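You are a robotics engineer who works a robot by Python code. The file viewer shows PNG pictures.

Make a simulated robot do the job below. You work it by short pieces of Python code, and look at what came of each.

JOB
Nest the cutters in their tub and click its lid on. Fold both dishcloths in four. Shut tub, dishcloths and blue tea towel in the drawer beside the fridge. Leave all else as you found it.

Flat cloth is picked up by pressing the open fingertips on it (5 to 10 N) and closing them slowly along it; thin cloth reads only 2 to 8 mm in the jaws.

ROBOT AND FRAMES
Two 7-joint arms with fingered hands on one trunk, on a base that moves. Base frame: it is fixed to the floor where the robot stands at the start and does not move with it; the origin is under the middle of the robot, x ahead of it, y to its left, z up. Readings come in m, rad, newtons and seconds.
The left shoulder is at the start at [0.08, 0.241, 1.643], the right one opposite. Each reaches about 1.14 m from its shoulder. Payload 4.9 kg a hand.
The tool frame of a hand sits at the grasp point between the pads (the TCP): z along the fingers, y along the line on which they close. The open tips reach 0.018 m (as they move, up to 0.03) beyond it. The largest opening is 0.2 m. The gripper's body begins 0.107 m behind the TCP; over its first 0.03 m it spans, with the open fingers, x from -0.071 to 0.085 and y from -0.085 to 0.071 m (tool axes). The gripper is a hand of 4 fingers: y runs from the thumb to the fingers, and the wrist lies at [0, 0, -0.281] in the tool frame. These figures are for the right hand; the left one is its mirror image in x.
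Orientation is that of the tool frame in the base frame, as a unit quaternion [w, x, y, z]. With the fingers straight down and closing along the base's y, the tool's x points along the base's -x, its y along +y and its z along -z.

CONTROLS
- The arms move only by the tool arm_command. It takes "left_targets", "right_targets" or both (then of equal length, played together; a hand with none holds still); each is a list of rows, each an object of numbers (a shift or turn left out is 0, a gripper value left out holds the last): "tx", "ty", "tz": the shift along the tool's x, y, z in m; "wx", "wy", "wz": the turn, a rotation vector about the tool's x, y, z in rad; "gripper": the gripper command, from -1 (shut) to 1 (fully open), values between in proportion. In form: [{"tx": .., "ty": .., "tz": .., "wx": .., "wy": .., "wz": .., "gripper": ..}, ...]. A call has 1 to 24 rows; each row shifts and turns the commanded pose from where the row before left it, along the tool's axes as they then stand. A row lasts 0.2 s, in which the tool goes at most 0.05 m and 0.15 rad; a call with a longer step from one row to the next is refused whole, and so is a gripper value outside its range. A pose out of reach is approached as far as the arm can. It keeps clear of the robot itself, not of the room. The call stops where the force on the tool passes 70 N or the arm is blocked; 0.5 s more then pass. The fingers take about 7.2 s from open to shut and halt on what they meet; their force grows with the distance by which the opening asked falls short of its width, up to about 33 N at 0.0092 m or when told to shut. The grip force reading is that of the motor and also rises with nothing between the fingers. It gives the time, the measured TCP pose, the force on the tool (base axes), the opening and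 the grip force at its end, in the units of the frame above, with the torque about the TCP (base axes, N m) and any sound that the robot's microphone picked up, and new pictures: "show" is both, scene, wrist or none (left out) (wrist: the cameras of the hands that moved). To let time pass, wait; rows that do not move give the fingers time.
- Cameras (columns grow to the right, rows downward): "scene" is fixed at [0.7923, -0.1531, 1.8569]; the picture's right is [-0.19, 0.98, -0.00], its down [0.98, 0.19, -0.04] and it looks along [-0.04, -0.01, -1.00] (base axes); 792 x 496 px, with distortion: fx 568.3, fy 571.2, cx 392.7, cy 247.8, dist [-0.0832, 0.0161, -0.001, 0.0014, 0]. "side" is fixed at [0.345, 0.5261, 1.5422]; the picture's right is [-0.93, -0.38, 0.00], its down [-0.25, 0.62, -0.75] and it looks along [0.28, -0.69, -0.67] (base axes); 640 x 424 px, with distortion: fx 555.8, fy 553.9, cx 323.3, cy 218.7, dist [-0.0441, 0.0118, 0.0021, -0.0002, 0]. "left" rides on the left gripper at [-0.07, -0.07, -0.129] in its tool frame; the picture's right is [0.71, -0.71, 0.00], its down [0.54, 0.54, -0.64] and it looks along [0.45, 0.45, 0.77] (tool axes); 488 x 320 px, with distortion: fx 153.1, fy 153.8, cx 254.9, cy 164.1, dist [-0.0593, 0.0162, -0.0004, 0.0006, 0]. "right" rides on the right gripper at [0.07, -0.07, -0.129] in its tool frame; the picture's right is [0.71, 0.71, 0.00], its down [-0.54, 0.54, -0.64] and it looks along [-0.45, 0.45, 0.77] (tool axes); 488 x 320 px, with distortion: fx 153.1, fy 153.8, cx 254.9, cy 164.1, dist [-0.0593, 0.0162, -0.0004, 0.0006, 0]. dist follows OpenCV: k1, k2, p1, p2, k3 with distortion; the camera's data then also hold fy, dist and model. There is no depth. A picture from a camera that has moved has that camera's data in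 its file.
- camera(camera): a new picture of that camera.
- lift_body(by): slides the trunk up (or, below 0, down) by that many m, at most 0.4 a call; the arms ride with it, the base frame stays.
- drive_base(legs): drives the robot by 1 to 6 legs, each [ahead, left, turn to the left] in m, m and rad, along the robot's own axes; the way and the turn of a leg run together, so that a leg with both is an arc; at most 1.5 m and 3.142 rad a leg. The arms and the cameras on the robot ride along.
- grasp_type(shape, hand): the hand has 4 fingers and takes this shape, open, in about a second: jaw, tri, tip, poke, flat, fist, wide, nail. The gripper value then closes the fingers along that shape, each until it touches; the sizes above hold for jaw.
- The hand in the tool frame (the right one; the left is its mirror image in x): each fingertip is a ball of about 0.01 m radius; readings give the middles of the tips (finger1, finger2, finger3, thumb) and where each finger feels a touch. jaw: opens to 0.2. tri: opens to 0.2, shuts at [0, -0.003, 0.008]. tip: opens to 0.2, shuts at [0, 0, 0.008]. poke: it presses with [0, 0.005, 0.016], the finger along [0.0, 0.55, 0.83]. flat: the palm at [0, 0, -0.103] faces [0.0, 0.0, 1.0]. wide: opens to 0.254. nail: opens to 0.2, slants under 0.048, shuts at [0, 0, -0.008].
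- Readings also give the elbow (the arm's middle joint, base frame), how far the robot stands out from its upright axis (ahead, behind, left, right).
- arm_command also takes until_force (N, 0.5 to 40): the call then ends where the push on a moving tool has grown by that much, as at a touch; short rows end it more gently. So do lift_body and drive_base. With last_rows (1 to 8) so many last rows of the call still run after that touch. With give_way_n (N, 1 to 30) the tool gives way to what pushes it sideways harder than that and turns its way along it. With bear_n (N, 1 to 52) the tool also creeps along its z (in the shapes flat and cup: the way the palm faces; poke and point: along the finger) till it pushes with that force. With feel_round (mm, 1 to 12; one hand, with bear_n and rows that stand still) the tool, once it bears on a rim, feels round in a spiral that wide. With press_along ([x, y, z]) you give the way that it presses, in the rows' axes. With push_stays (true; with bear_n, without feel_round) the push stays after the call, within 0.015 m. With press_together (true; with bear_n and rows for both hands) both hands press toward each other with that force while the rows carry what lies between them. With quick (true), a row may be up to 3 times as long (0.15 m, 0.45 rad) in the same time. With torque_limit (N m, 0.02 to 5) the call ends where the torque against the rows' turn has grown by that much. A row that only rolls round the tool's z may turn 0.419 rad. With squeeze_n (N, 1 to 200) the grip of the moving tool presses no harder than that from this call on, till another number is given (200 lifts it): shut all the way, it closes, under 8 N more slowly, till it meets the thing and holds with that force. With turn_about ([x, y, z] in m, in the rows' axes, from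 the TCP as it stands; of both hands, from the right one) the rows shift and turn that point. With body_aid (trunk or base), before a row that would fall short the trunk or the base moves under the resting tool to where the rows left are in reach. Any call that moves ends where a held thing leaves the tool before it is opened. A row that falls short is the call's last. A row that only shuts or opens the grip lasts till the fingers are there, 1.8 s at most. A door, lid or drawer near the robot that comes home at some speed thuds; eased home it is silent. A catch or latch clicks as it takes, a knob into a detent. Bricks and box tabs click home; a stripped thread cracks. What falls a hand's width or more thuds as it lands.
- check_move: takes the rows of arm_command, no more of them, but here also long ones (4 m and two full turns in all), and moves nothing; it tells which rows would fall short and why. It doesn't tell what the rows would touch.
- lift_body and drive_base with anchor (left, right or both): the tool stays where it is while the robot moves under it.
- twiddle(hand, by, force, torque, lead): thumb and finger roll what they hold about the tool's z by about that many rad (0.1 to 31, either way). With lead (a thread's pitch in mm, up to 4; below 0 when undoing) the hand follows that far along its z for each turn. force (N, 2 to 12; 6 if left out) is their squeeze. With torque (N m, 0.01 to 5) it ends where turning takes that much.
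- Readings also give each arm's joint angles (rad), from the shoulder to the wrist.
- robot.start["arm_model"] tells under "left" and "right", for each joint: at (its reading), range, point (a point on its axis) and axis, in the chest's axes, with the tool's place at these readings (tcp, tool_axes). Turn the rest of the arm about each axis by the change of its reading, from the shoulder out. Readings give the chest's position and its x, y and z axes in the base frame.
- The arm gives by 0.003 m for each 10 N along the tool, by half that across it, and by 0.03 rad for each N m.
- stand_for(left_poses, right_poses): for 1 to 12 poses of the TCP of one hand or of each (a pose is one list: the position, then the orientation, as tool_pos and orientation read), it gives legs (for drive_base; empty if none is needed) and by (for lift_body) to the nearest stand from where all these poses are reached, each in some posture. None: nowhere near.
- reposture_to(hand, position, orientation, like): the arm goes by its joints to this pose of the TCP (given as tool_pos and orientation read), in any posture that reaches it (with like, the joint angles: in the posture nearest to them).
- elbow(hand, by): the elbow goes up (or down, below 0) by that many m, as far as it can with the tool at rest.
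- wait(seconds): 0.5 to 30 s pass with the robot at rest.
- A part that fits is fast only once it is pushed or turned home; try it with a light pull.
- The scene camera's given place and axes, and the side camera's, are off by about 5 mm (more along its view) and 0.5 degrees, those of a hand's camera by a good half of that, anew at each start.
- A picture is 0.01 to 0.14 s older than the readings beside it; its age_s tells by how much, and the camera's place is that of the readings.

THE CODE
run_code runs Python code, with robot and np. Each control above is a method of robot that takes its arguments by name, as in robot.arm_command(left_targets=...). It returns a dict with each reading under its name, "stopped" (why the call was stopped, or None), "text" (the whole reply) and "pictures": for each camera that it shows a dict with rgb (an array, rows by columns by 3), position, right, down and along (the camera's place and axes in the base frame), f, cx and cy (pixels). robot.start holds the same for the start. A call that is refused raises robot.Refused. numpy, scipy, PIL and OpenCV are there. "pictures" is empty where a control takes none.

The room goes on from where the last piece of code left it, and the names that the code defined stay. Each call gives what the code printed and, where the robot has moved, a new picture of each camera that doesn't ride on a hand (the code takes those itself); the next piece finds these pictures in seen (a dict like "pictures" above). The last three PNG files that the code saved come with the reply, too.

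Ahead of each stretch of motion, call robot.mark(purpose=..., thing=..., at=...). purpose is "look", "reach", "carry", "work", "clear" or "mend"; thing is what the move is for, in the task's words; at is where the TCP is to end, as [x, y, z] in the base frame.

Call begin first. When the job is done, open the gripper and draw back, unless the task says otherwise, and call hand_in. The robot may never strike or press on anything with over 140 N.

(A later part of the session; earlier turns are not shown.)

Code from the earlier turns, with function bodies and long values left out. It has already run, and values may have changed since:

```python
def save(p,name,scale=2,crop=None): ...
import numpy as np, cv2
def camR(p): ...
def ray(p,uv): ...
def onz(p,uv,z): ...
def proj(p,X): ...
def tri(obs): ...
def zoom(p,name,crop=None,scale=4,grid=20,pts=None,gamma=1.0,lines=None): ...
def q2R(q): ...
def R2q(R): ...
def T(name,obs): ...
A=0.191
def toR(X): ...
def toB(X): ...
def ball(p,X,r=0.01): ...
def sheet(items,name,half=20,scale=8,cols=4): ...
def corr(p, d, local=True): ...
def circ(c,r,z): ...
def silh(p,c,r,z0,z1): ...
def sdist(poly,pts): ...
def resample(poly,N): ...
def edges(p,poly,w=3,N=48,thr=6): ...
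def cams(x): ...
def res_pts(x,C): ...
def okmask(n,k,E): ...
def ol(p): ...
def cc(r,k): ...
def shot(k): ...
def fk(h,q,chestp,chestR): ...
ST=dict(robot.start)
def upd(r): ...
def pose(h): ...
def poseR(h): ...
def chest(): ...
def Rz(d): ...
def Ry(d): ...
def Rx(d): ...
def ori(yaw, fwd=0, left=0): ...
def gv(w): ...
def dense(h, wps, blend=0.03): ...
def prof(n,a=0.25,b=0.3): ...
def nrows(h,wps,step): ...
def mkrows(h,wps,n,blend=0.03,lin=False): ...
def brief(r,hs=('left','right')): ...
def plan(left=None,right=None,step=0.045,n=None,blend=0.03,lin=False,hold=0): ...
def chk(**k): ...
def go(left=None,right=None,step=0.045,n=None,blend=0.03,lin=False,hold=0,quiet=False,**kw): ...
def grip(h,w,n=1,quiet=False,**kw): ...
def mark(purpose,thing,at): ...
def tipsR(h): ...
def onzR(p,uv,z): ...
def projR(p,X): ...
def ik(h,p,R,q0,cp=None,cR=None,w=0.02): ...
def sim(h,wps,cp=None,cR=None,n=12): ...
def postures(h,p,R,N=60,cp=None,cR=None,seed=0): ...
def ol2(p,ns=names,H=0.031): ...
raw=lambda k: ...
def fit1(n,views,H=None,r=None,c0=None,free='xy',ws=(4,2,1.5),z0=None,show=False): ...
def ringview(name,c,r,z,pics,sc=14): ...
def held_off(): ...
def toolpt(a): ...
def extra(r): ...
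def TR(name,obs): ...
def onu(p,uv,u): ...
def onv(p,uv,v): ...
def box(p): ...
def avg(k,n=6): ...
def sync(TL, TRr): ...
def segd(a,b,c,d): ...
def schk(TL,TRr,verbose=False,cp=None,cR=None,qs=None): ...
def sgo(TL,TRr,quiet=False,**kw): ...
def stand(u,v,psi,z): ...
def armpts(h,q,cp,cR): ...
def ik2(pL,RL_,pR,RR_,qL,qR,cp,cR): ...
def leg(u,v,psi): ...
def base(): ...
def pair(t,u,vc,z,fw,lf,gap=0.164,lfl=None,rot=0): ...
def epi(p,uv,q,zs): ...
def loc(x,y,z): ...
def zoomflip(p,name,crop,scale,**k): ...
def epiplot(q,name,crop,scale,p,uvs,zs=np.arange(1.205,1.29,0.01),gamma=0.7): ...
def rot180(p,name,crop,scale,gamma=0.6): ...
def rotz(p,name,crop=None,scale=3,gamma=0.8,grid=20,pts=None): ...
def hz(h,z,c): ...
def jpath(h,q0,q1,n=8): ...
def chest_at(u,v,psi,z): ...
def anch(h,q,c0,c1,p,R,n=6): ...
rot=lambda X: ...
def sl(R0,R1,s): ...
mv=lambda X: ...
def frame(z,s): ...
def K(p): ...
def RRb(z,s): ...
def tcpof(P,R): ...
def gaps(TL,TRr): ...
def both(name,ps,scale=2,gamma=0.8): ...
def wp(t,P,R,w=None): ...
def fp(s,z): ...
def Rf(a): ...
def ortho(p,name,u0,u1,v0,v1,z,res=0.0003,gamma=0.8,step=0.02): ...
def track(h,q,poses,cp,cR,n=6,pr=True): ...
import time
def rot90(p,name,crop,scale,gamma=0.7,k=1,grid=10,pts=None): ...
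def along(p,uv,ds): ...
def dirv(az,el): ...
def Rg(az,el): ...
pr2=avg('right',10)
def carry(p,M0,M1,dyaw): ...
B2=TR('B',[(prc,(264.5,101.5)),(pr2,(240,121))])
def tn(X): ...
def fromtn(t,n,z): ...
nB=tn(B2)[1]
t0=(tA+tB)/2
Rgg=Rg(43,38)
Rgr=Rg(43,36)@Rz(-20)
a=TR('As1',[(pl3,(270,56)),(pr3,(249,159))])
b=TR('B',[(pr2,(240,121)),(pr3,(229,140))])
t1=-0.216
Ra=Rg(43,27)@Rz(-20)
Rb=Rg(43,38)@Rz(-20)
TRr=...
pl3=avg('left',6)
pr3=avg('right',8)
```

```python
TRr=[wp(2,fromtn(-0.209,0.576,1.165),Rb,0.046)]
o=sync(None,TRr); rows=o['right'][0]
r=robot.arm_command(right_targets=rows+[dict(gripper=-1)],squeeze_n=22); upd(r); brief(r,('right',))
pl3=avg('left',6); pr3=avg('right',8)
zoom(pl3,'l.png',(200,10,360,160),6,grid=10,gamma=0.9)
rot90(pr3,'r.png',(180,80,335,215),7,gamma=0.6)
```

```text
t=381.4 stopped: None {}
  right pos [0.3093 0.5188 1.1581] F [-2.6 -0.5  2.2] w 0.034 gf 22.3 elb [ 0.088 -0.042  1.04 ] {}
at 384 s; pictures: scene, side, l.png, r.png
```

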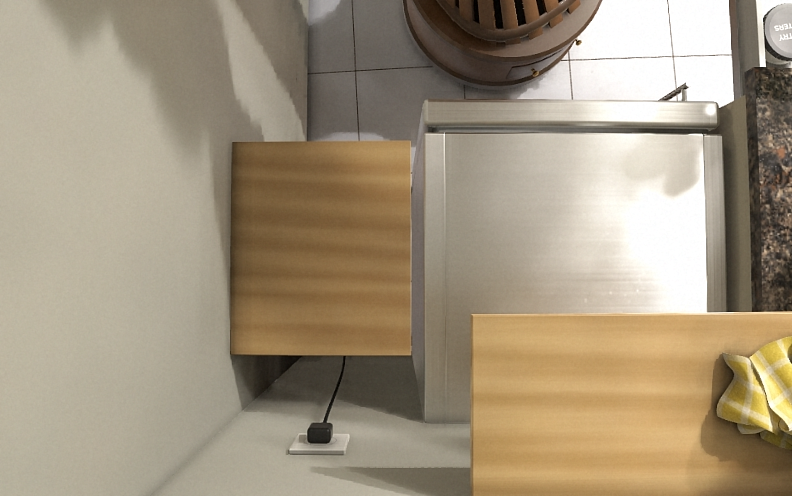

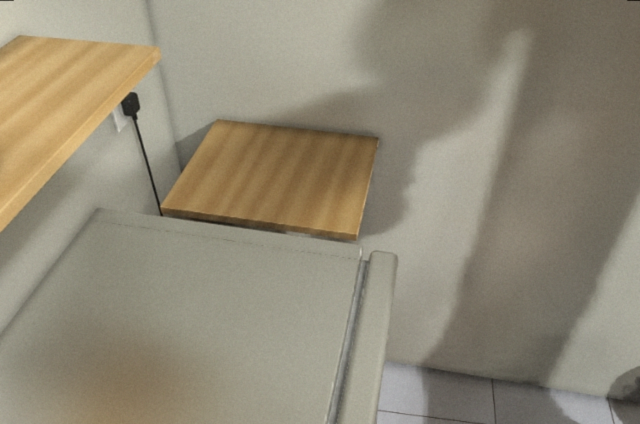

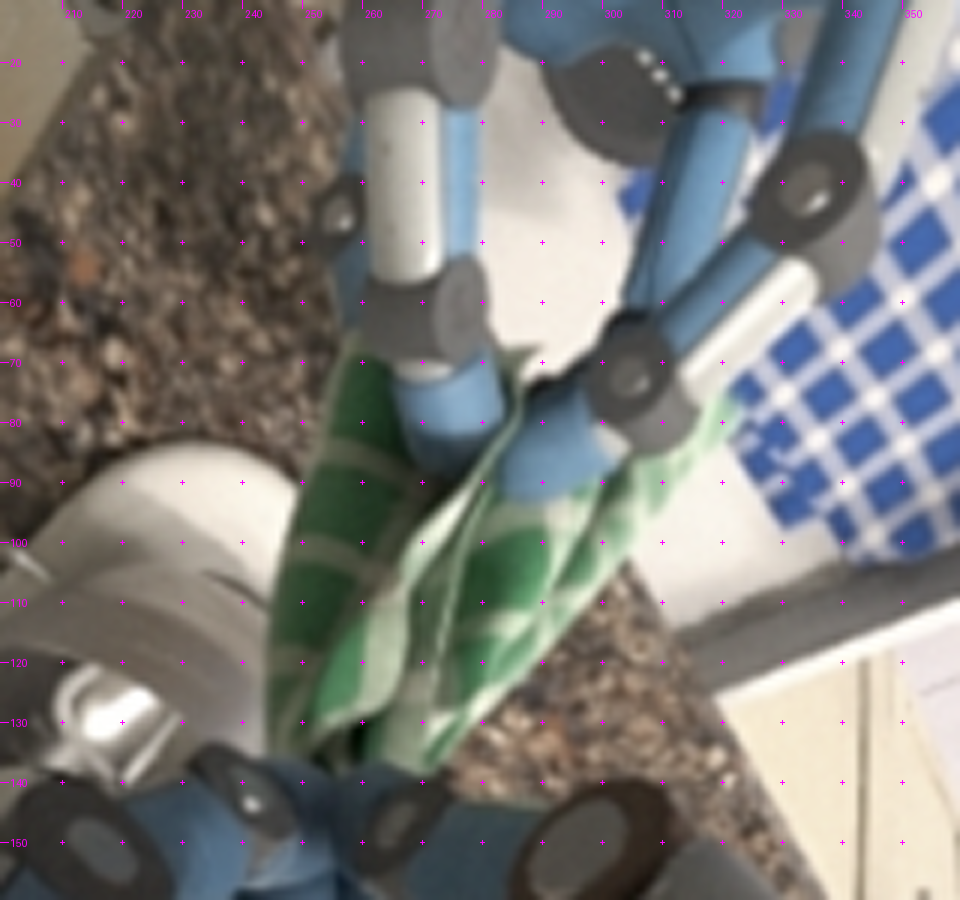

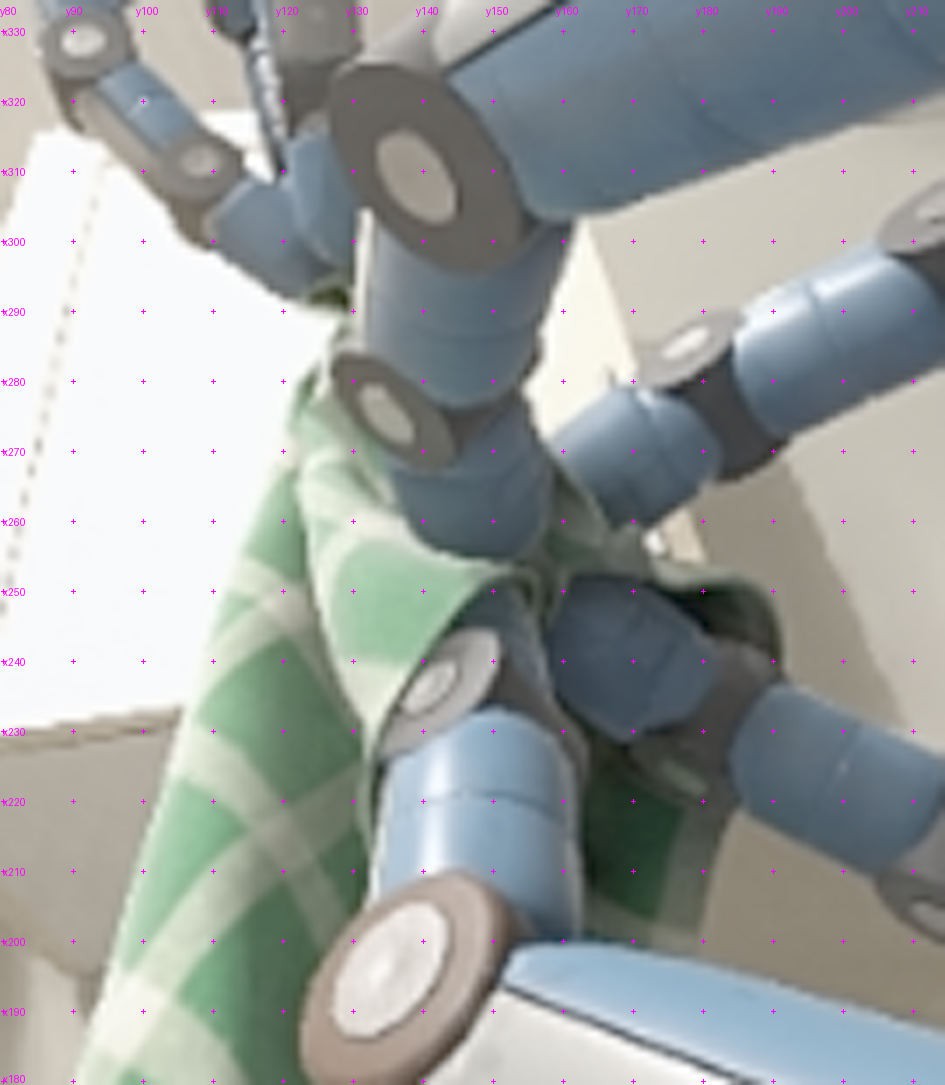

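```python
r=robot.camera(camera='right'); upd(r); brief(r)
PL0=poseR('left')[0]+0.011*poseR('left')[1][:,2]; PR0=poseR('right')[0]+0.011*poseR('right')[1][:,2]
print(PL0,PR0,np.linalg.norm(PL0-PR0))
RLf=ori(-135,4,-15); RRf=ori(-45,4,18)
RL0=poseR('left')[1]; RR0=poseR('right')[1]
d0=(PL0-PR0)/np.linalg.norm(PL0-PR0); d1=np.array([0,1.,0])
C0=(PL0+PR0)/2; C1=np.array([0.335,0.644,1.11])
def slv(a,b,s):
    w=np.arccos(np.clip(a@b,-1,1)); return (np.sin((1-s)*w)*a+np.sin(s*w)*b)/np.sin(w)
TL=[];TRr=[]
N=22
for k,s in ((4,0.12),(8,0.33),(12,0.56),(16,0.79),(19,0.93),(22,1.0)):
    d=slv(d0,d1,min(1,s*1.05)); C=C0+(C1-C0)*np.array([s,s,s**1.5]); L=0.111
    TL.append(wp(k,C+d*L/2,sl(RL0,RLf,min(1,s*1.2))))
    TRr.append(wp(k,C-d*L/2,sl(RR0,RRf,s)))
schk(TL,TRr,True)
for it in TRr: print('wrist',it[1]-0.281*it[2][:,2])
```

```text
t=0.0 stopped: None {}
  left pos [0.3212 0.5462 1.2842] F [3.2 1.4 0.2] w 0.0 gf 21.9 elb [-0.183  0.704  1.575] {}
  right pos [0.3093 0.5188 1.1581] F [-2.6 -0.5  2.2] w 0.034 gf 22.3 elb [ 0.088 -0.042  1.04 ] {}
[0.3255 0.545  1.2741] [0.3157 0.5247 1.1649] 0.11155239383251236
left 22 max step 0.015 0.074
right 22 max step 0.007 0.118
min hand gap 0.146
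['every row is in reach']
1  [0.32 0.55 1.28] [ 1.   1.8 -1.6  2.   1.7 -1.1  0.5] 0.00 el [-0.18  0.71  1.57] | [0.31 0.52 1.16] [-0.6  0.1 -0.2  1.5  0.7  0.9 -0.5] 0.00 el [ 0.08 -0.04  1.04] | 0.59
2  [0.32 0.55 1.28] [ 1.   1.8 -1.6  2.   1.7 -1.1  0.5] 0.00 el [-0.18  0.71  1.57] | [0.31 0.52 1.16] [-0.6  0.1 -0.2  1.5  0.8  0.8 -0.5] 0.00 el [ 0.08 -0.05  1.04] | 0.59
3  [0.32 0.56 1.28] [ 1.   1.8 -1.6  2.   1.7 -1.1  0.4] 0.00 el [-0.18  0.71  1.56] | [0.31 0.52 1.16] [-0.6  0.  -0.2  1.6  0.9  0.7 -0.6] 0.00 el [ 0.08 -0.06  1.04] | 0.58
4  [0.32 0.57 1.28] [ 0.9  1.7 -1.6  1.9  1.7 -1.1  0.3] 0.00 el [-0.18  0.71  1.56] | [0.31 0.52 1.16] [-0.6  0.  -0.2  1.7  1.   0.7 -0.8] 0.00 el [ 0.07 -0.07  1.04] | 0.57
5  [0.32 0.58 1.27] [ 0.9  1.7 -1.6  1.9  1.8 -1.1  0.2] 0.00 el [-0.18  0.71  1.55] | [0.31 0.52 1.16] [-0.6 -0.  -0.2  1.7  1.2  0.6 -0.9] 0.00 el [ 0.07 -0.08  1.03] | 0.56
6  [0.32 0.59 1.27] [ 0.9  1.7 -1.6  1.9  1.8 -1.2  0.1] 0.00 el [-0.17  0.71  1.54] | [0.31 0.52 1.16] [-0.6 -0.  -0.2  1.8  1.5  0.5 -1.2] 0.00 el [ 0.07 -0.09  1.03] | 0.55
7  [0.33 0.6  1.26] [ 0.9  1.7 -1.6  1.8  1.8 -1.2  0. ] 0.00 el [-0.17  0.71  1.53] | [0.31 0.53 1.16] [-0.6 -0.  -0.2  1.9  1.8  0.5 -1.6] 0.00 el [ 0.07 -0.09  1.03] | 0.54
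8  [0.33 0.61 1.25] [ 0.9  1.7 -1.6  1.8  1.8 -1.2 -0.1] 0.00 el [-0.16  0.71  1.53] | [0.31 0.53 1.15] [-0.6 -0.  -0.2  2.   2.1  0.6 -1.9] 0.00 el [ 0.07 -0.09  1.03] | 0.52
9  [0.33 0.62 1.24] [ 0.9  1.7 -1.6  1.7  1.8 -1.2 -0.2] 0.00 el [-0.16  0.71  1.52] | [0.32 0.53 1.15] [-0.6  0.  -0.2  2.   2.4  0.7 -2.1] 0.00 el [ 0.07 -0.08  1.04] | 0.51
10  [0.33 0.63 1.23] [ 0.9  1.6 -1.6  1.7  1.8 -1.3 -0.3] 0.00 el [-0.15  0.71  1.51] | [0.32 0.53 1.15] [-0.6  0.  -0.2  2.   2.6  0.8 -2.3] 0.00 el [ 0.08 -0.06  1.04] | 0.49
11  [0.33 0.64 1.22] [ 0.9  1.6 -1.6  1.6  1.8 -1.3 -0.4] 0.00 el [-0.15  0.71  1.5 ] | [0.32 0.54 1.15] [-0.6  0.1 -0.2  2.1  2.7  1.  -2.4] 0.00 el [ 0.09 -0.04  1.04] | 0.47
12  [0.33 0.65 1.21] [ 0.9  1.6 -1.6  1.6  1.8 -1.3 -0.4] 0.00 el [-0.14  0.71  1.5 ] | [0.32 0.54 1.15] [-0.6  0.1 -0.1  2.1  2.8  1.1 -2.5] 0.00 el [ 0.1  -0.02  1.05] | 0.45
13  [0.33 0.65 1.2 ] [ 0.8  1.6 -1.6  1.5  1.8 -1.3 -0.5] 0.00 el [-0.13  0.71  1.49] | [0.32 0.55 1.15] [-1.2  0.2  0.6  2.1  2.9  1.2 -2.7] 0.01 el [0.05 0.02 1.06] | 0.43
14  [0.33 0.66 1.19] [ 0.8  1.6 -1.6  1.5  1.8 -1.4 -0.6] 0.00 el [-0.12  0.71  1.48] | [0.32 0.55 1.14] [-1.4  0.4  0.9  2.   2.9  1.3 -2.9] 0.00 el [0.02 0.07 1.08] | 0.40
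15  [0.33 0.67 1.18] [ 0.8  1.6 -1.6  1.4  1.8 -1.4 -0.7] 0.00 el [-0.11  0.71  1.48] | [0.33 0.56 1.14] [-1.3  0.5  0.8  2.   2.8  1.5 -3. ] 0.00 el [0.01 0.11 1.1 ] | 0.38
16  [0.33 0.68 1.17] [ 0.8  1.6 -1.7  1.4  1.8 -1.4 -0.8] 0.00 el [-0.1   0.71  1.47] | [0.33 0.56 1.14] [-1.2  0.5  0.8  1.9  2.8  1.6 -3. ] 0.00 el [0.02 0.13 1.11] | 0.36
17  [0.33 0.68 1.15] [ 0.8  1.5 -1.7  1.4  1.8 -1.4 -0.8] 0.00 el [-0.1   0.7   1.46] | [0.33 0.57 1.14] [-1.1  0.6  0.7  1.8  2.8  1.7 -3. ] 0.00 el [0.04 0.16 1.13] | 0.34
18  [0.33 0.69 1.14] [ 0.8  1.5 -1.7  1.3  1.8 -1.4 -0.9] 0.00 el [-0.09  0.7   1.46] | [0.33 0.57 1.13] [-1.   0.6  0.6  1.8  2.9  1.8 -3. ] 0.00 el [0.06 0.18 1.14] | 0.32
19  [0.33 0.69 1.13] [ 0.8  1.5 -1.7  1.3  1.8 -1.4 -0.9] 0.00 el [-0.09  0.7   1.45] | [0.33 0.58 1.13] [-1.   0.7  0.6  1.7  2.9  1.8 -3. ] 0.00 el [0.07 0.19 1.16] | 0.30
20  [0.33 0.7  1.13] [ 0.7  1.5 -1.7  1.3  1.8 -1.4 -0.9] 0.00 el [-0.09  0.7   1.45] | [0.33 0.58 1.13] [-1.   0.7  0.6  1.6  2.9  1.9 -3. ] 0.00 el [0.08 0.2  1.17] | 0.29
21  [0.33 0.7  1.12] [ 0.7  1.5 -1.7  1.3  1.8 -1.4 -0.9] 0.00 el [-0.09  0.7   1.45] | [0.33 0.58 1.12] [-0.9  0.7  0.5  1.6  2.9  1.9 -3. ] 0.00 el [0.09 0.21 1.18] | 0.28
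22  [0.33 0.7  1.12] [ 0.7  1.5 -1.7  1.3  1.8 -1.4 -0.9] 0.00 el [-0.09  0.7   1.45] | [0.33 0.59 1.12] [-0.9  0.8  0.5  1.5  2.9  1.9 -3. ] 0.00 el [0.1  0.21 1.18] | 0.27
wrist [0.1373 0.3352 1.0393]
wrist [0.1423 0.3063 1.1451]
wrist [0.1799 0.3249 1.2601]
wrist [0.2442 0.3959 1.3498]
wrist [0.2914 0.461  1.3824]
wrist [0.3156 0.4983 1.387 ]
at 384 s; pictures: scene, side
```

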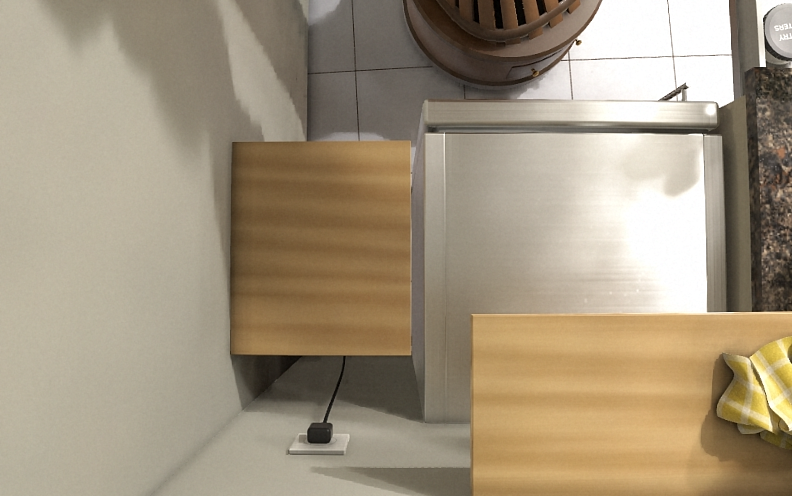

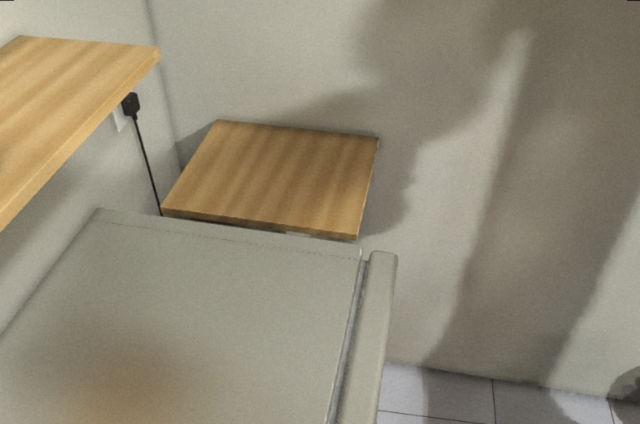

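```python
TL=[];TRr=[]
RRs=[Rg(56,22)@Rz(-12),Rg(70,2)@Rz(-4),Rg(78,-24),sl(Rg(78,-24),RRf,0.55),sl(Rg(78,-24),RRf,0.87),RRf]
for (k,s),RRk in zip(((4,0.12),(8,0.33),(12,0.56),(16,0.79),(19,0.93),(22,1.0)),RRs):
    d=slv(d0,d1,min(1,s*1.05)); C=C0+(C1-C0)*np.array([s,s,s**1.5]); L=0.111
    TL.append(wp(k,C+d*L/2,sl(RL0,RLf,min(1,s*1.2))))
    TRr.append(wp(k,C-d*L/2,RRk))
schk(TL,TRr,True)
for it in TRr: print('wrist',it[1]-0.281*it[2][:,2])
```

```text
left 22 max step 0.015 0.074
right 22 max step 0.007 0.14
min hand gap 0.146
['every row is in reach']
1  [0.32 0.55 1.28] [ 1.   1.8 -1.6  2.   1.7 -1.1  0.5] 0.00 el [-0.18  0.71  1.57] | [0.31 0.52 1.16] [-0.6  0.1 -0.2  1.5  0.7  0.9 -0.4] 0.00 el [ 0.08 -0.05  1.04] | 0.59
2  [0.32 0.55 1.28] [ 1.   1.8 -1.6  2.   1.7 -1.1  0.5] 0.00 el [-0.18  0.71  1.57] | [0.31 0.52 1.16] [-0.6  0.  -0.2  1.6  0.7  0.7 -0.4] 0.00 el [ 0.08 -0.06  1.04] | 0.59
3  [0.32 0.56 1.28] [ 1.   1.8 -1.6  2.   1.7 -1.1  0.4] 0.00 el [-0.18  0.71  1.56] | [0.31 0.52 1.16] [-0.6 -0.  -0.2  1.7  0.8  0.6 -0.4] 0.00 el [ 0.07 -0.08  1.03] | 0.58
4  [0.32 0.57 1.28] [ 0.9  1.7 -1.6  1.9  1.7 -1.1  0.3] 0.00 el [-0.18  0.71  1.56] | [0.31 0.52 1.16] [-0.6 -0.  -0.2  1.8  0.9  0.4 -0.4] 0.00 el [ 0.07 -0.1   1.03] | 0.57
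5  [0.32 0.58 1.27] [ 0.9  1.7 -1.6  1.9  1.8 -1.1  0.2] 0.00 el [-0.18  0.71  1.55] | [0.31 0.52 1.16] [-0.5 -0.1 -0.2  1.8  1.1  0.3 -0.6] 0.00 el [ 0.06 -0.11  1.03] | 0.57
6  [0.32 0.59 1.27] [ 0.9  1.7 -1.6  1.9  1.8 -1.2  0.1] 0.00 el [-0.17  0.71  1.54] | [0.31 0.52 1.16] [-0.6 -0.1 -0.1  1.9  1.8  0.1 -1.1] 0.00 el [ 0.07 -0.11  1.03] | 0.56
7  [0.33 0.6  1.26] [ 0.9  1.7 -1.6  1.8  1.8 -1.2  0. ] 0.00 el [-0.17  0.71  1.53] | [0.32 0.52 1.16] [-0.9 -0.1  0.3  2.   2.8  0.2 -2.1] 0.00 el [ 0.08 -0.12  1.03] | 0.56
8  [0.33 0.61 1.25] [ 0.9  1.7 -1.6  1.8  1.8 -1.2 -0.1] 0.00 el [-0.16  0.71  1.53] | [0.32 0.53 1.15] [-1.8 -0.2  1.2  2.   2.9  0.4 -2. ] 0.00 el [ 0.14 -0.13  1.04] | 0.55
9  [0.33 0.62 1.24] [ 0.9  1.7 -1.6  1.7  1.8 -1.2 -0.2] 0.00 el [-0.16  0.71  1.52] | [0.32 0.53 1.15] [-1.9 -0.2  1.2  2.   2.9  0.5 -2. ] 0.21 el [ 0.15 -0.13  1.04] | 0.55
10  [0.33 0.63 1.23] [ 0.9  1.6 -1.6  1.7  1.8 -1.3 -0.3] 0.00 el [-0.15  0.71  1.51] | [0.32 0.53 1.15] [-1.9 -0.2  1.1  2.1  2.9  0.6 -2. ] 0.45 el [ 0.14 -0.13  1.04] | 0.55
11  [0.33 0.64 1.22] [ 0.9  1.6 -1.6  1.6  1.8 -1.3 -0.4] 0.00 el [-0.15  0.71  1.5 ] | [0.32 0.54 1.15] [-1.9 -0.1  1.1  2.1  2.9  0.7 -2.1] 0.70 el [ 0.11 -0.11  1.04] | 0.53
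12  [0.33 0.65 1.21] [ 0.9  1.6 -1.6  1.6  1.8 -1.3 -0.4] 0.00 el [-0.14  0.71  1.5 ] | [0.32 0.54 1.15] [ 0.1  2.  -2.6  2.1  2.9  1.   0.2] 0.05 el [0.41 0.13 1.62] | 0.48
13  [0.33 0.65 1.2 ] [ 0.8  1.6 -1.6  1.5  1.8 -1.3 -0.5] 0.00 el [-0.13  0.71  1.49] | [0.33 0.54 1.15] [ 0.1  2.  -2.6  2.   2.9  0.8  0.2] 0.14 el [0.41 0.12 1.64] | 0.47
14  [0.33 0.66 1.19] [ 0.8  1.6 -1.6  1.5  1.8 -1.4 -0.6] 0.00 el [-0.12  0.71  1.48] | [0.33 0.55 1.14] [ 0.1  2.1 -2.6  2.   2.9  0.6  0.3] 0.27 el [0.4  0.12 1.66] | 0.45
15  [0.33 0.67 1.18] [ 0.8  1.6 -1.6  1.4  1.8 -1.4 -0.7] 0.00 el [-0.11  0.71  1.48] | [0.33 0.55 1.14] [ 0.1  2.1 -2.6  1.9  2.9  0.4  0.3] 0.40 el [0.39 0.12 1.67] | 0.42
16  [0.33 0.68 1.17] [ 0.8  1.6 -1.7  1.4  1.8 -1.4 -0.8] 0.00 el [-0.1   0.71  1.47] | [0.33 0.56 1.14] [ 0.   2.1 -2.6  1.9  2.9  0.2  0.3] 0.51 el [0.39 0.12 1.68] | 0.40
17  [0.33 0.68 1.15] [ 0.8  1.5 -1.7  1.4  1.8 -1.4 -0.8] 0.00 el [-0.1   0.7   1.46] | [0.33 0.57 1.14] [ 0.   2.1 -2.6  1.8  2.9  0.1  0.3] 0.59 el [0.38 0.13 1.68] | 0.37
18  [0.33 0.69 1.14] [ 0.8  1.5 -1.7  1.3  1.8 -1.4 -0.9] 0.00 el [-0.09  0.7   1.46] | [0.33 0.57 1.13] [-0.1  2.1 -2.6  1.7  1.5 -0.3  1.8] 0.00 el [0.34 0.17 1.69] | 0.32
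19  [0.33 0.69 1.13] [ 0.8  1.5 -1.7  1.3  1.8 -1.4 -0.9] 0.00 el [-0.09  0.7   1.45] | [0.33 0.58 1.13] [-0.1  2.1 -2.4  1.7  1.7 -0.4  1.5] 0.00 el [0.36 0.16 1.67] | 0.30
20  [0.33 0.7  1.13] [ 0.7  1.5 -1.7  1.3  1.8 -1.4 -0.9] 0.00 el [-0.09  0.7   1.45] | [0.33 0.58 1.13] [-0.1  2.  -2.4  1.6  1.8 -0.5  1.4] 0.00 el [0.37 0.16 1.65] | 0.29
21  [0.33 0.7  1.12] [ 0.7  1.5 -1.7  1.3  1.8 -1.4 -0.9] 0.00 el [-0.09  0.7   1.45] | [0.33 0.58 1.12] [-0.1  2.  -2.4  1.6  1.9 -0.6  1.3] 0.00 el [0.37 0.17 1.64] | 0.28
22  [0.33 0.7  1.12] [ 0.7  1.5 -1.7  1.3  1.8 -1.4 -0.9] 0.00 el [-0.09  0.7   1.45] | [0.33 0.59 1.12] [-0.1  2.  -2.4  1.5  1.9 -0.6  1.2] 0.00 el [0.37 0.17 1.63] | 0.27
wrist [0.1663 0.3041 1.0538]
wrist [0.2216 0.2624 1.145 ]
wrist [0.2705 0.2884 1.2625]
wrist [0.2984 0.3829 1.3539]
wrist [0.3114 0.4614 1.385 ]
wrist [0.3156 0.4983 1.387 ]
at 384 s; pictures: scene, side
```

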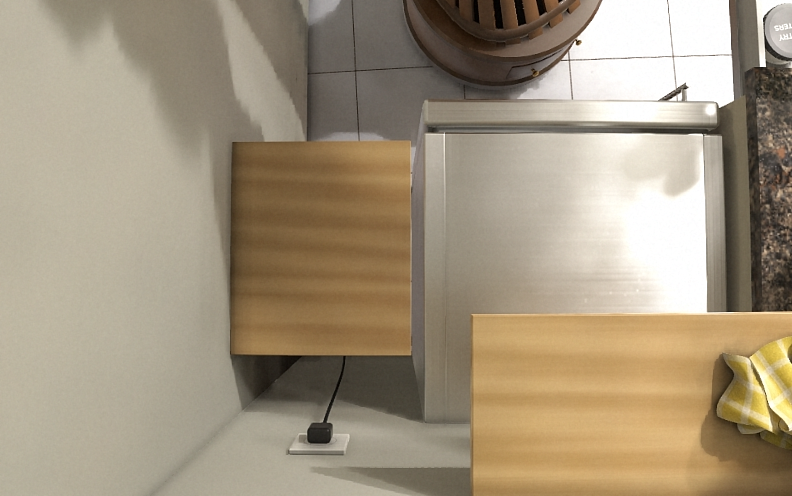

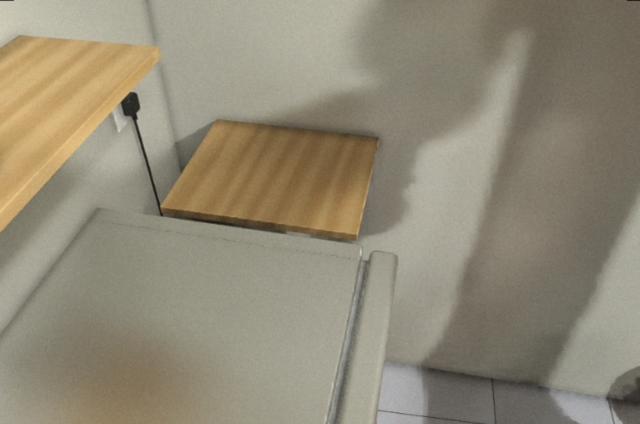

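```python
from scipy.optimize import least_squares
cp,cR=chest()
o=fk('right',np.array(ST['right_joint angles']),cp,cR); print(toR(o[0]),poseR('right')[0],type(o[1]))
def fkR(h,q):
    o=fk(h,q,*chest()); return toR(o[0]), Rz(-np.degrees(A))@o[1], toR(o[2][3]) if len(o)>2 else None
print(fkR('right',np.array(ST['right_joint angles']))[1]-poseR('right')[1])
q0=np.array(ST['right_joint angles']); print(q0)
pf=C1-d1*0.0555-0.011*RRf[:,2]
q1=ik('right',pf,RRf,np.array([-0.2,0.76,-0.5,1.48,0.37,-1.86,0.65]))[0]; print(q1)
def wristpath(h,q0,q1,s,Ptip):
    qq=q0+(q1-q0)*s
    def f(x):
        q=qq.copy(); q[:4]=x; p,R,_=fkR(h,q); return np.r_[(p+0.011*R[:,2]-Ptip)*100,(x-qq[:4])*0.3]
    x=least_squares(f,qq[:4]).x; q=qq.copy(); q[:4]=x
    return q,fkR(h,q)[1]
TL=[];TRr=[]
for k in range(2,25,2):
    x=k/24; s=0.35*x+0.65*(3*x*x-2*x**3)
    d=slv(d0,d1,min(1,s*1.05)); C=C0+(C1-C0)*np.array([s,s,s**1.5]); L=0.111
    q,RRk=wristpath('right',q0,q1,s,C-d*L/2)
    if k==24: RRk=RRf
    TL.append(wp(k,C+d*L/2,sl(RL0,RLf,min(1,s*1.2))))
    TRr.append(wp(k,C-d*L/2,RRk))
schk(TL,TRr,True)
for it in TRr: print('wrist',it[1]-0.281*it[2][:,2],it[2][:,2])
```

```text
[0.3045 0.5184 1.1603] [0.3093 0.5188 1.1581] <class 'numpy.ndarray'>
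[[-0.0009 -0.0027 -0.0018]
 [ 0.0003 -0.0003 -0.0004]
 [-0.0026 -0.0007  0.0022]]
[-0.609  0.098 -0.199  1.445  0.681  0.942 -0.459]
[-0.2253  0.7503 -0.5041  1.5463  0.3768 -1.8659  0.6711]
left 24 max step 0.013 0.061
right 24 max step 0.006 0.118
min hand gap 0.146
['every row is in reach']
1  [0.32 0.55 1.28] [ 1.   1.8 -1.6  2.   1.7 -1.1  0.5] 0.00 el [-0.18  0.71  1.57] | [0.31 0.52 1.16] [-0.6  0.1 -0.2  1.5  0.7  0.9 -0.4] 0.00 el [ 0.08 -0.04  1.04] | 0.60
2  [0.32 0.55 1.28] [ 1.   1.8 -1.6  2.   1.7 -1.1  0.5] 0.00 el [-0.18  0.71  1.57] | [0.31 0.52 1.16] [-0.6  0.1 -0.2  1.5  0.7  0.8 -0.4] 0.00 el [ 0.08 -0.05  1.04] | 0.60
3  [0.32 0.56 1.28] [ 1.   1.8 -1.6  2.   1.7 -1.1  0.4] 0.00 el [-0.18  0.71  1.56] | [0.31 0.52 1.16] [-0.6  0.  -0.2  1.6  0.7  0.7 -0.4] 0.00 el [ 0.08 -0.06  1.04] | 0.60
4  [0.32 0.57 1.28] [ 1.   1.7 -1.6  1.9  1.7 -1.1  0.3] 0.00 el [-0.18  0.71  1.56] | [0.31 0.52 1.16] [-0.6  0.  -0.2  1.6  0.6  0.6 -0.3] 0.00 el [ 0.08 -0.08  1.04] | 0.60
5  [0.32 0.57 1.27] [ 0.9  1.7 -1.6  1.9  1.8 -1.1  0.3] 0.00 el [-0.18  0.71  1.55] | [0.31 0.52 1.16] [-0.5 -0.  -0.2  1.7  0.6  0.5 -0.3] 0.00 el [ 0.07 -0.09  1.03] | 0.59
6  [0.32 0.58 1.27] [ 0.9  1.7 -1.6  1.9  1.8 -1.1  0.2] 0.00 el [-0.17  0.71  1.55] | [0.31 0.52 1.16] [-0.5 -0.  -0.1  1.7  0.6  0.4 -0.2] 0.00 el [ 0.07 -0.1   1.03] | 0.59
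7  [0.32 0.59 1.27] [ 0.9  1.7 -1.6  1.8  1.8 -1.2  0.1] 0.00 el [-0.17  0.71  1.54] | [0.31 0.52 1.16] [-0.5 -0.1 -0.1  1.8  0.6  0.3 -0.2] 0.00 el [ 0.07 -0.1   1.03] | 0.59
8  [0.33 0.6  1.26] [ 0.9  1.7 -1.6  1.8  1.8 -1.2  0. ] 0.00 el [-0.17  0.71  1.53] | [0.32 0.53 1.15] [-0.5 -0.1 -0.1  1.8  0.6  0.1 -0.2] 0.00 el [ 0.07 -0.11  1.03] | 0.59
9  [0.33 0.61 1.25] [ 0.9  1.7 -1.6  1.8  1.8 -1.2 -0.1] 0.00 el [-0.16  0.71  1.53] | [0.32 0.53 1.15] [-0.4 -0.1 -0.2  1.9  0.7 -0.  -0.2] 0.00 el [ 0.06 -0.11  1.03] | 0.58
10  [0.33 0.62 1.24] [ 0.9  1.7 -1.6  1.7  1.8 -1.2 -0.2] 0.00 el [-0.16  0.71  1.52] | [0.32 0.53 1.15] [-0.3 -0.1 -0.2  1.9  0.6 -0.2 -0. ] 0.00 el [ 0.06 -0.11  1.03] | 0.57
11  [0.33 0.63 1.23] [ 0.9  1.6 -1.6  1.7  1.8 -1.3 -0.3] 0.00 el [-0.15  0.71  1.51] | [0.32 0.53 1.15] [-0.3 -0.1 -0.2  2.   0.5 -0.3  0. ] 0.00 el [ 0.07 -0.1   1.03] | 0.57
12  [0.33 0.64 1.23] [ 0.9  1.6 -1.6  1.6  1.8 -1.3 -0.3] 0.00 el [-0.15  0.71  1.5 ] | [0.32 0.53 1.15] [-0.3 -0.  -0.2  2.   0.5 -0.5  0.1] 0.00 el [ 0.08 -0.09  1.03] | 0.56
13  [0.33 0.64 1.21] [ 0.9  1.6 -1.6  1.6  1.8 -1.3 -0.4] 0.00 el [-0.14  0.71  1.5 ] | [0.32 0.54 1.15] [-0.3  0.  -0.2  2.   0.5 -0.6  0.2] 0.00 el [ 0.09 -0.08  1.04] | 0.54
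14  [0.33 0.65 1.2 ] [ 0.8  1.6 -1.6  1.5  1.8 -1.3 -0.5] 0.00 el [-0.13  0.71  1.49] | [0.33 0.54 1.14] [-0.3  0.1 -0.2  2.   0.5 -0.8  0.2] 0.00 el [ 0.1  -0.07  1.04] | 0.53
15  [0.33 0.66 1.19] [ 0.8  1.6 -1.6  1.5  1.8 -1.4 -0.6] 0.00 el [-0.12  0.71  1.49] | [0.33 0.55 1.14] [-0.3  0.1 -0.2  2.   0.5 -0.9  0.3] 0.00 el [ 0.11 -0.05  1.04] | 0.51
16  [0.33 0.67 1.18] [ 0.8  1.6 -1.6  1.5  1.8 -1.4 -0.7] 0.00 el [-0.12  0.71  1.48] | [0.33 0.55 1.14] [-0.3  0.2 -0.2  2.   0.5 -1.1  0.3] 0.00 el [ 0.13 -0.03  1.05] | 0.49
17  [0.33 0.67 1.17] [ 0.8  1.6 -1.7  1.4  1.8 -1.4 -0.8] 0.00 el [-0.11  0.71  1.47] | [0.33 0.56 1.14] [-0.3  0.2 -0.2  2.   0.4 -1.2  0.4] 0.00 el [ 0.15 -0.    1.06] | 0.47
18  [0.33 0.68 1.16] [ 0.8  1.6 -1.7  1.4  1.8 -1.4 -0.8] 0.00 el [-0.1   0.7   1.47] | [0.33 0.56 1.13] [-0.3  0.3 -0.2  2.   0.4 -1.4  0.4] 0.00 el [0.17 0.02 1.07] | 0.44
19  [0.33 0.69 1.15] [ 0.8  1.5 -1.7  1.4  1.8 -1.4 -0.9] 0.00 el [-0.1   0.7   1.46] | [0.33 0.56 1.13] [-0.3  0.4 -0.2  1.9  0.4 -1.5  0.4] 0.00 el [0.18 0.05 1.08] | 0.41
20  [0.33 0.69 1.14] [ 0.8  1.5 -1.7  1.3  1.8 -1.4 -0.9] 0.00 el [-0.09  0.7   1.46] | [0.33 0.57 1.13] [-0.3  0.5 -0.2  1.8  0.3 -1.6  0.5] 0.00 el [0.2  0.07 1.1 ] | 0.38
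21  [0.33 0.69 1.13] [ 0.8  1.5 -1.7  1.3  1.8 -1.4 -0.9] 0.00 el [-0.09  0.7   1.45] | [0.33 0.57 1.13] [-0.3  0.5 -0.2  1.8  0.3 -1.7  0.5] 0.00 el [0.21 0.1  1.12] | 0.35
22  [0.33 0.7  1.13] [ 0.8  1.5 -1.7  1.3  1.8 -1.4 -0.9] 0.00 el [-0.09  0.7   1.45] | [0.33 0.58 1.13] [-0.3  0.6 -0.2  1.7  0.3 -1.8  0.5] 0.00 el [0.22 0.12 1.14] | 0.32
23  [0.33 0.7  1.12] [ 0.7  1.5 -1.7  1.3  1.8 -1.4 -0.9] 0.00 el [-0.09  0.7   1.45] | [0.33 0.58 1.12] [-0.4  0.7 -0.3  1.6  0.3 -1.9  0.5] 0.00 el [0.23 0.14 1.16] | 0.29
24  [0.33 0.7  1.12] [ 0.7  1.5 -1.7  1.3  1.8 -1.4 -0.9] 0.00 el [-0.09  0.7   1.45] | [0.33 0.59 1.12] [-0.4  0.7 -0.3  1.5  0.2 -1.9  0.6] 0.00 el [0.23 0.16 1.17] | 0.27
wrist [0.1538 0.3524 0.9955] [0.5567 0.5945 0.5804]
wrist [0.1659 0.329  1.013 ] [0.5191 0.6817 0.5157]
wrist [0.1828 0.3037 1.0378] [0.4657 0.7781 0.4217]
wrist [0.2043 0.2815 1.0699] [0.3983 0.8672 0.2989]
wrist [0.229  0.2664 1.1084] [0.3204 0.9353 0.1507]
wrist [0.2555 0.2619 1.152 ] [ 0.237   0.9714 -0.0173]
wrist [0.282  0.2701 1.1992] [ 0.1541  0.9678 -0.1995]
wrist [0.3055 0.2928 1.2485] [ 0.0812  0.9173 -0.39  ]
wrist [0.3217 0.3314 1.2977] [ 0.0327  0.8139 -0.5802]
wrist [0.3265 0.3844 1.3416] [ 0.0223  0.6598 -0.7512]
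wrist [0.3219 0.4445 1.3731] [ 0.0429  0.4775 -0.8776]
wrist [0.3156 0.4983 1.387 ] [ 0.0663  0.309  -0.9487]
at 384 s; pictures: scene, side
```

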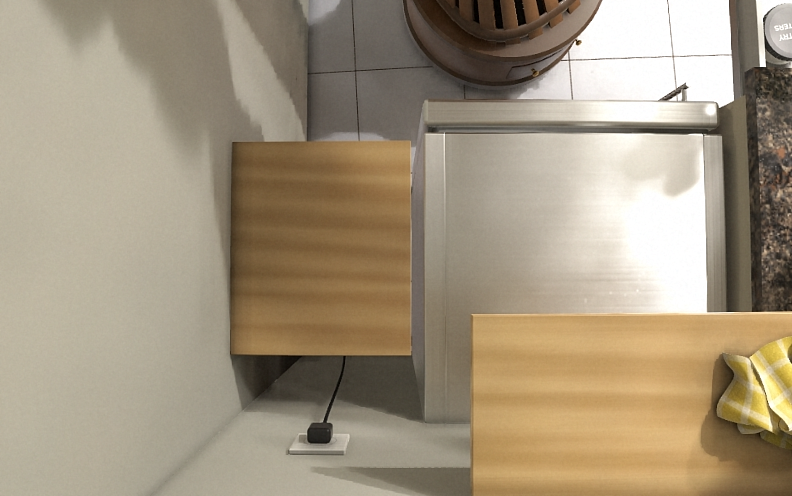

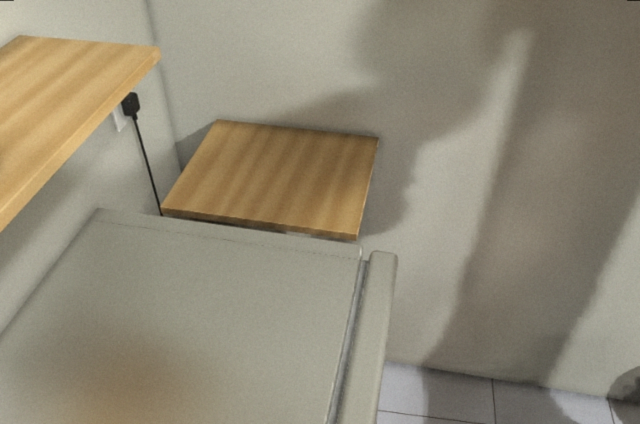

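```python
mark('work','green dishcloth',[0.335,0.588,1.12])
r=sgo(TL,TRr)
print(ST['left_joint angles'],ST['right_joint angles'])
time.sleep(1.0)
pl4=avg('left',8); pr4=avg('right',8)
rot90(pl4,'l.png',(130,10,350,190),5,gamma=0.8,k=2,grid=20)
rot90(pr4,'r.png',(160,10,380,190),5,gamma=0.7,k=2,grid=20)
```

```text
t=390.5 stopped: None {}
  left pos [0.3344 0.7025 1.1214] F [ 0.9 -1.8 -0.5] w 0.0 gf 22.0 elb [-0.096  0.699  1.452] {}
  right pos [0.3343 0.5855 1.1202] F [-0.6  1.2  0.4] w 0.0274 gf 22.3 elb [0.344 0.118 1.219] {}
[0.771, 1.522, -1.693, 1.328, 1.81, -1.386, -0.895] [-0.007, 0.895, -0.899, 1.56, 0.648, -1.772, 0.895]
at 391 s; pictures: scene, side, l.png, r.png
```

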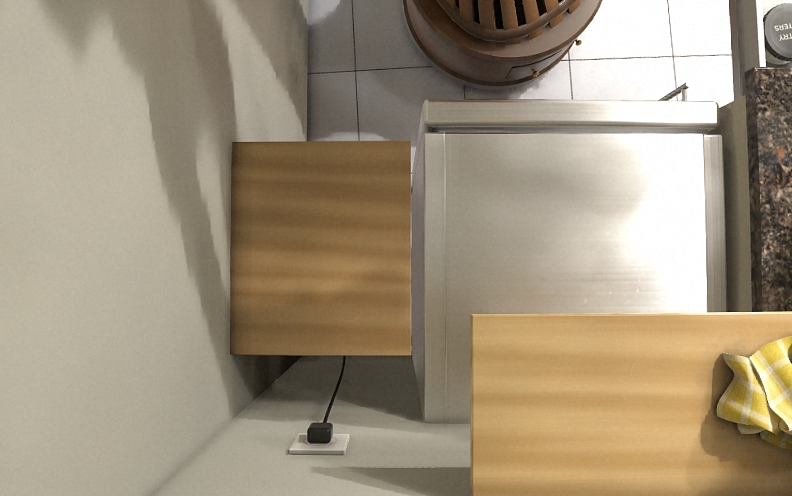

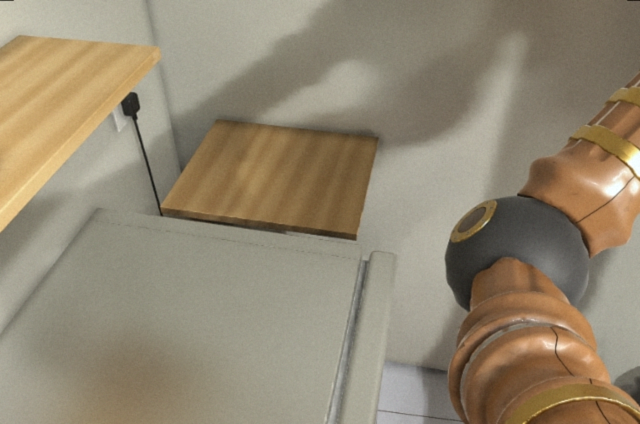

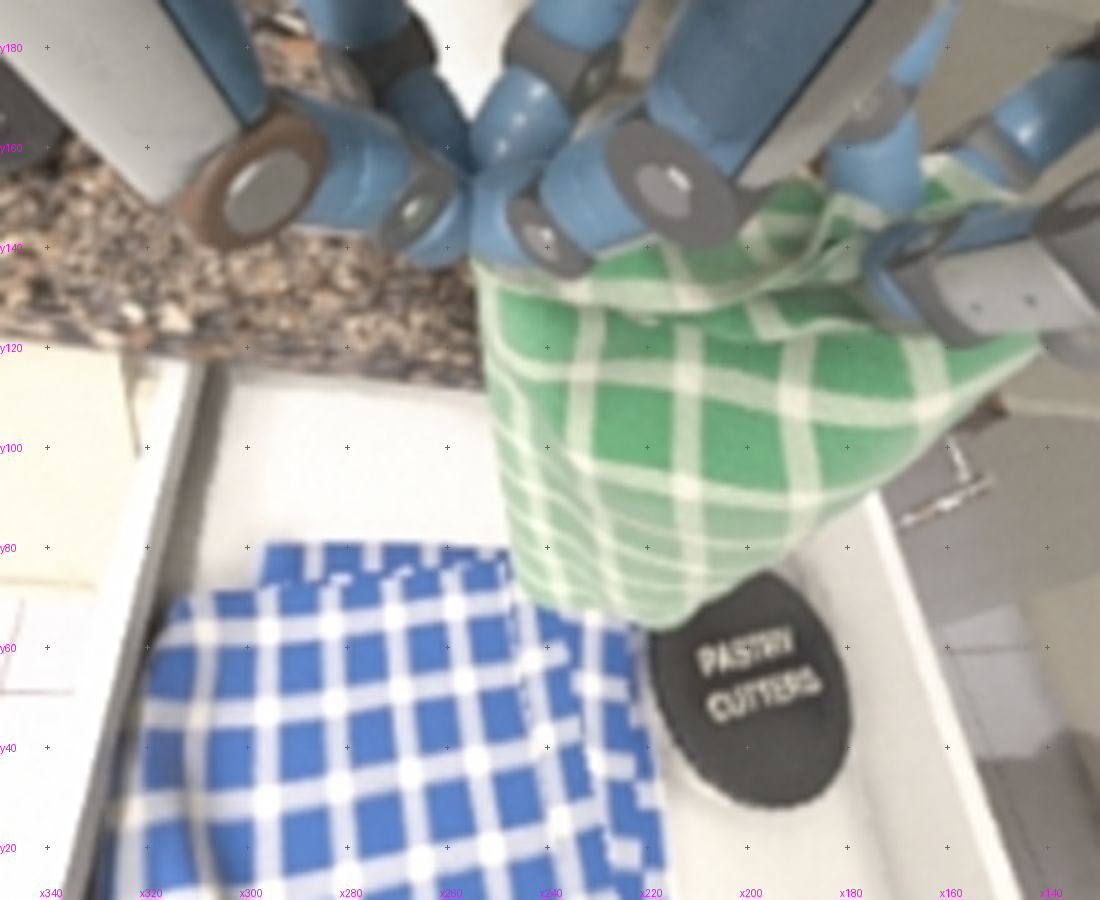

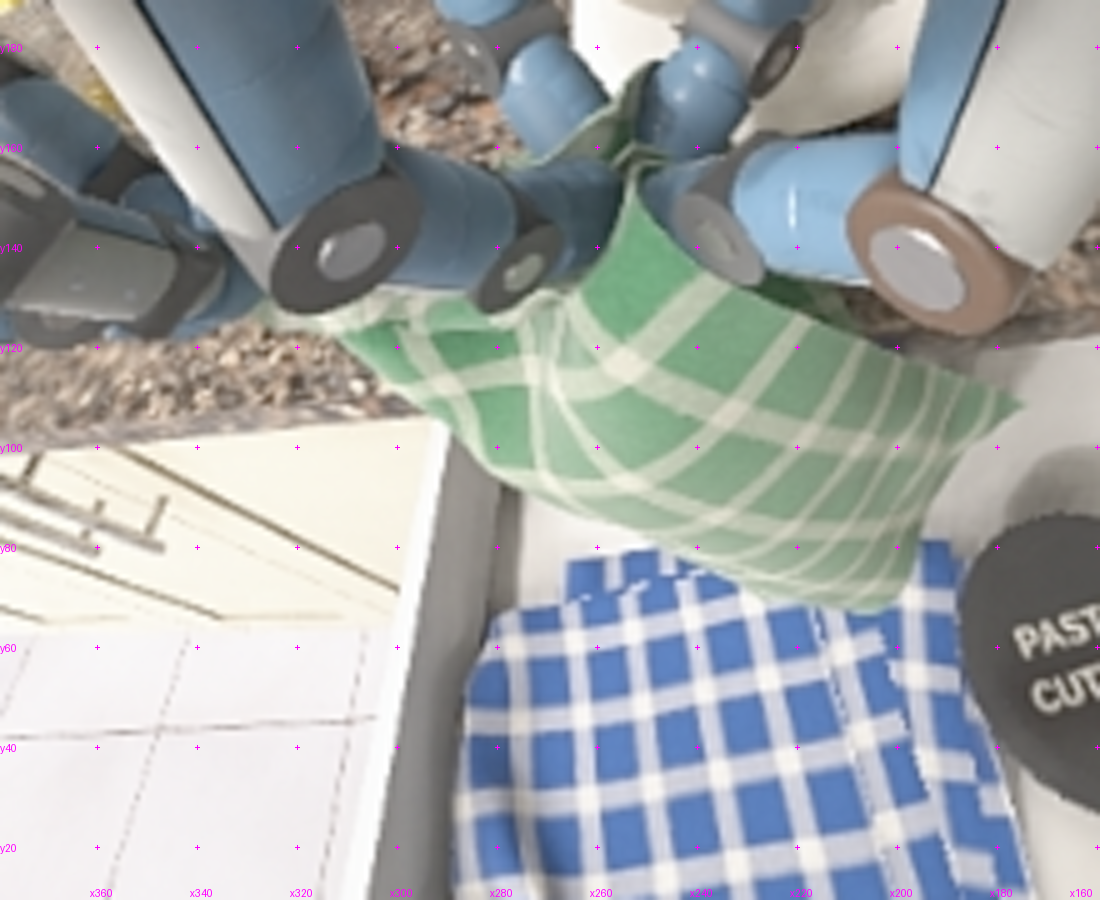

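```python
print(tipsR('right'),tipsR('left').mean(0))
TR('r1 s1',[(pl4,(163,108)),(pr4,(255,117))])
TR('r1 s2',[(pl4,(190,110)),(pr4,(271,116))])
TR('r1 s3',[(pl4,(212,114)),(pr4,(288,112))])
TR('r2 s2',[(pl4,(189,90)),(pr4,(251,93))])
TR('r2 s3',[(pl4,(212,92)),(pr4,(270,92))])
TR('bot',[(pl4,(218,64)),(pr4,(201,68))])
TR('bot crease',[(pl4,(246,68)),(pr4,(222,70))])
for nm,uv in (('C',(175,108)),):
    for X in along(pr4,uv,np.arange(0.34,0.50,0.02)):
        X=X.ravel(); print('  ',np.round(X,3),round(np.linalg.norm(X-tipsR('right').mean(0)),3),np.round(projR(pl4,X),0))
rot90(pl4,'l.png',(190,50,270,130),12,gamma=1.3,k=2,grid=10)
rot90(pr4,'r.png',(165,55,285,135),10,gamma=1.1,k=2,grid=10)
```

```text
[[0.3244 0.5933 1.1195]
 [0.3438 0.5952 1.1211]
 [0.344  0.5771 1.1165]
 [0.3237 0.5765 1.1124]] [0.336  0.6994 1.1133]
r1 s1 [0.2979 0.5906 1.105 ] [array([-0. , -0.1]), array([0. , 0.1])]
r1 s2 [0.3059 0.6137 1.0902] [array([0. , 0.5]), array([-0.1, -0.6])]
r1 s3 [0.3094 0.6387 1.0835] [array([ 0. , -1.3]), array([0.1, 1.3])]
r2 s2 [0.2913 0.5992 1.062 ] [array([-0.1, -0.9]), array([0.1, 1. ])]
r2 s3 [0.2953 0.6265 1.0529] [array([-0., -1.]), array([0.1, 1. ])]
bot [0.2994 0.5508 0.8728] [array([-0. , -0.3]), array([0.1, 0.3])]
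bot crease [0.3171 0.5989 0.8167] [array([-0. , -0.5]), array([0.1, 0.5])]
   [0.353 0.489 0.923] 0.217 [189.  94.]
   [0.36  0.486 0.905] 0.236 [193.  94.]
   [0.367 0.483 0.887] 0.255 [196.  94.]
   [0.374 0.479 0.868] 0.274 [199.  95.]
   [0.382 0.476 0.85 ] 0.293 [202.  95.]
   [0.389 0.472 0.832] 0.312 [205.  95.]
   [0.396 0.469 0.813] 0.332 [207.  95.]
   [0.403 0.465 0.795] 0.351 [209.  95.]
at 391 s; pictures: l.png, r.png
```

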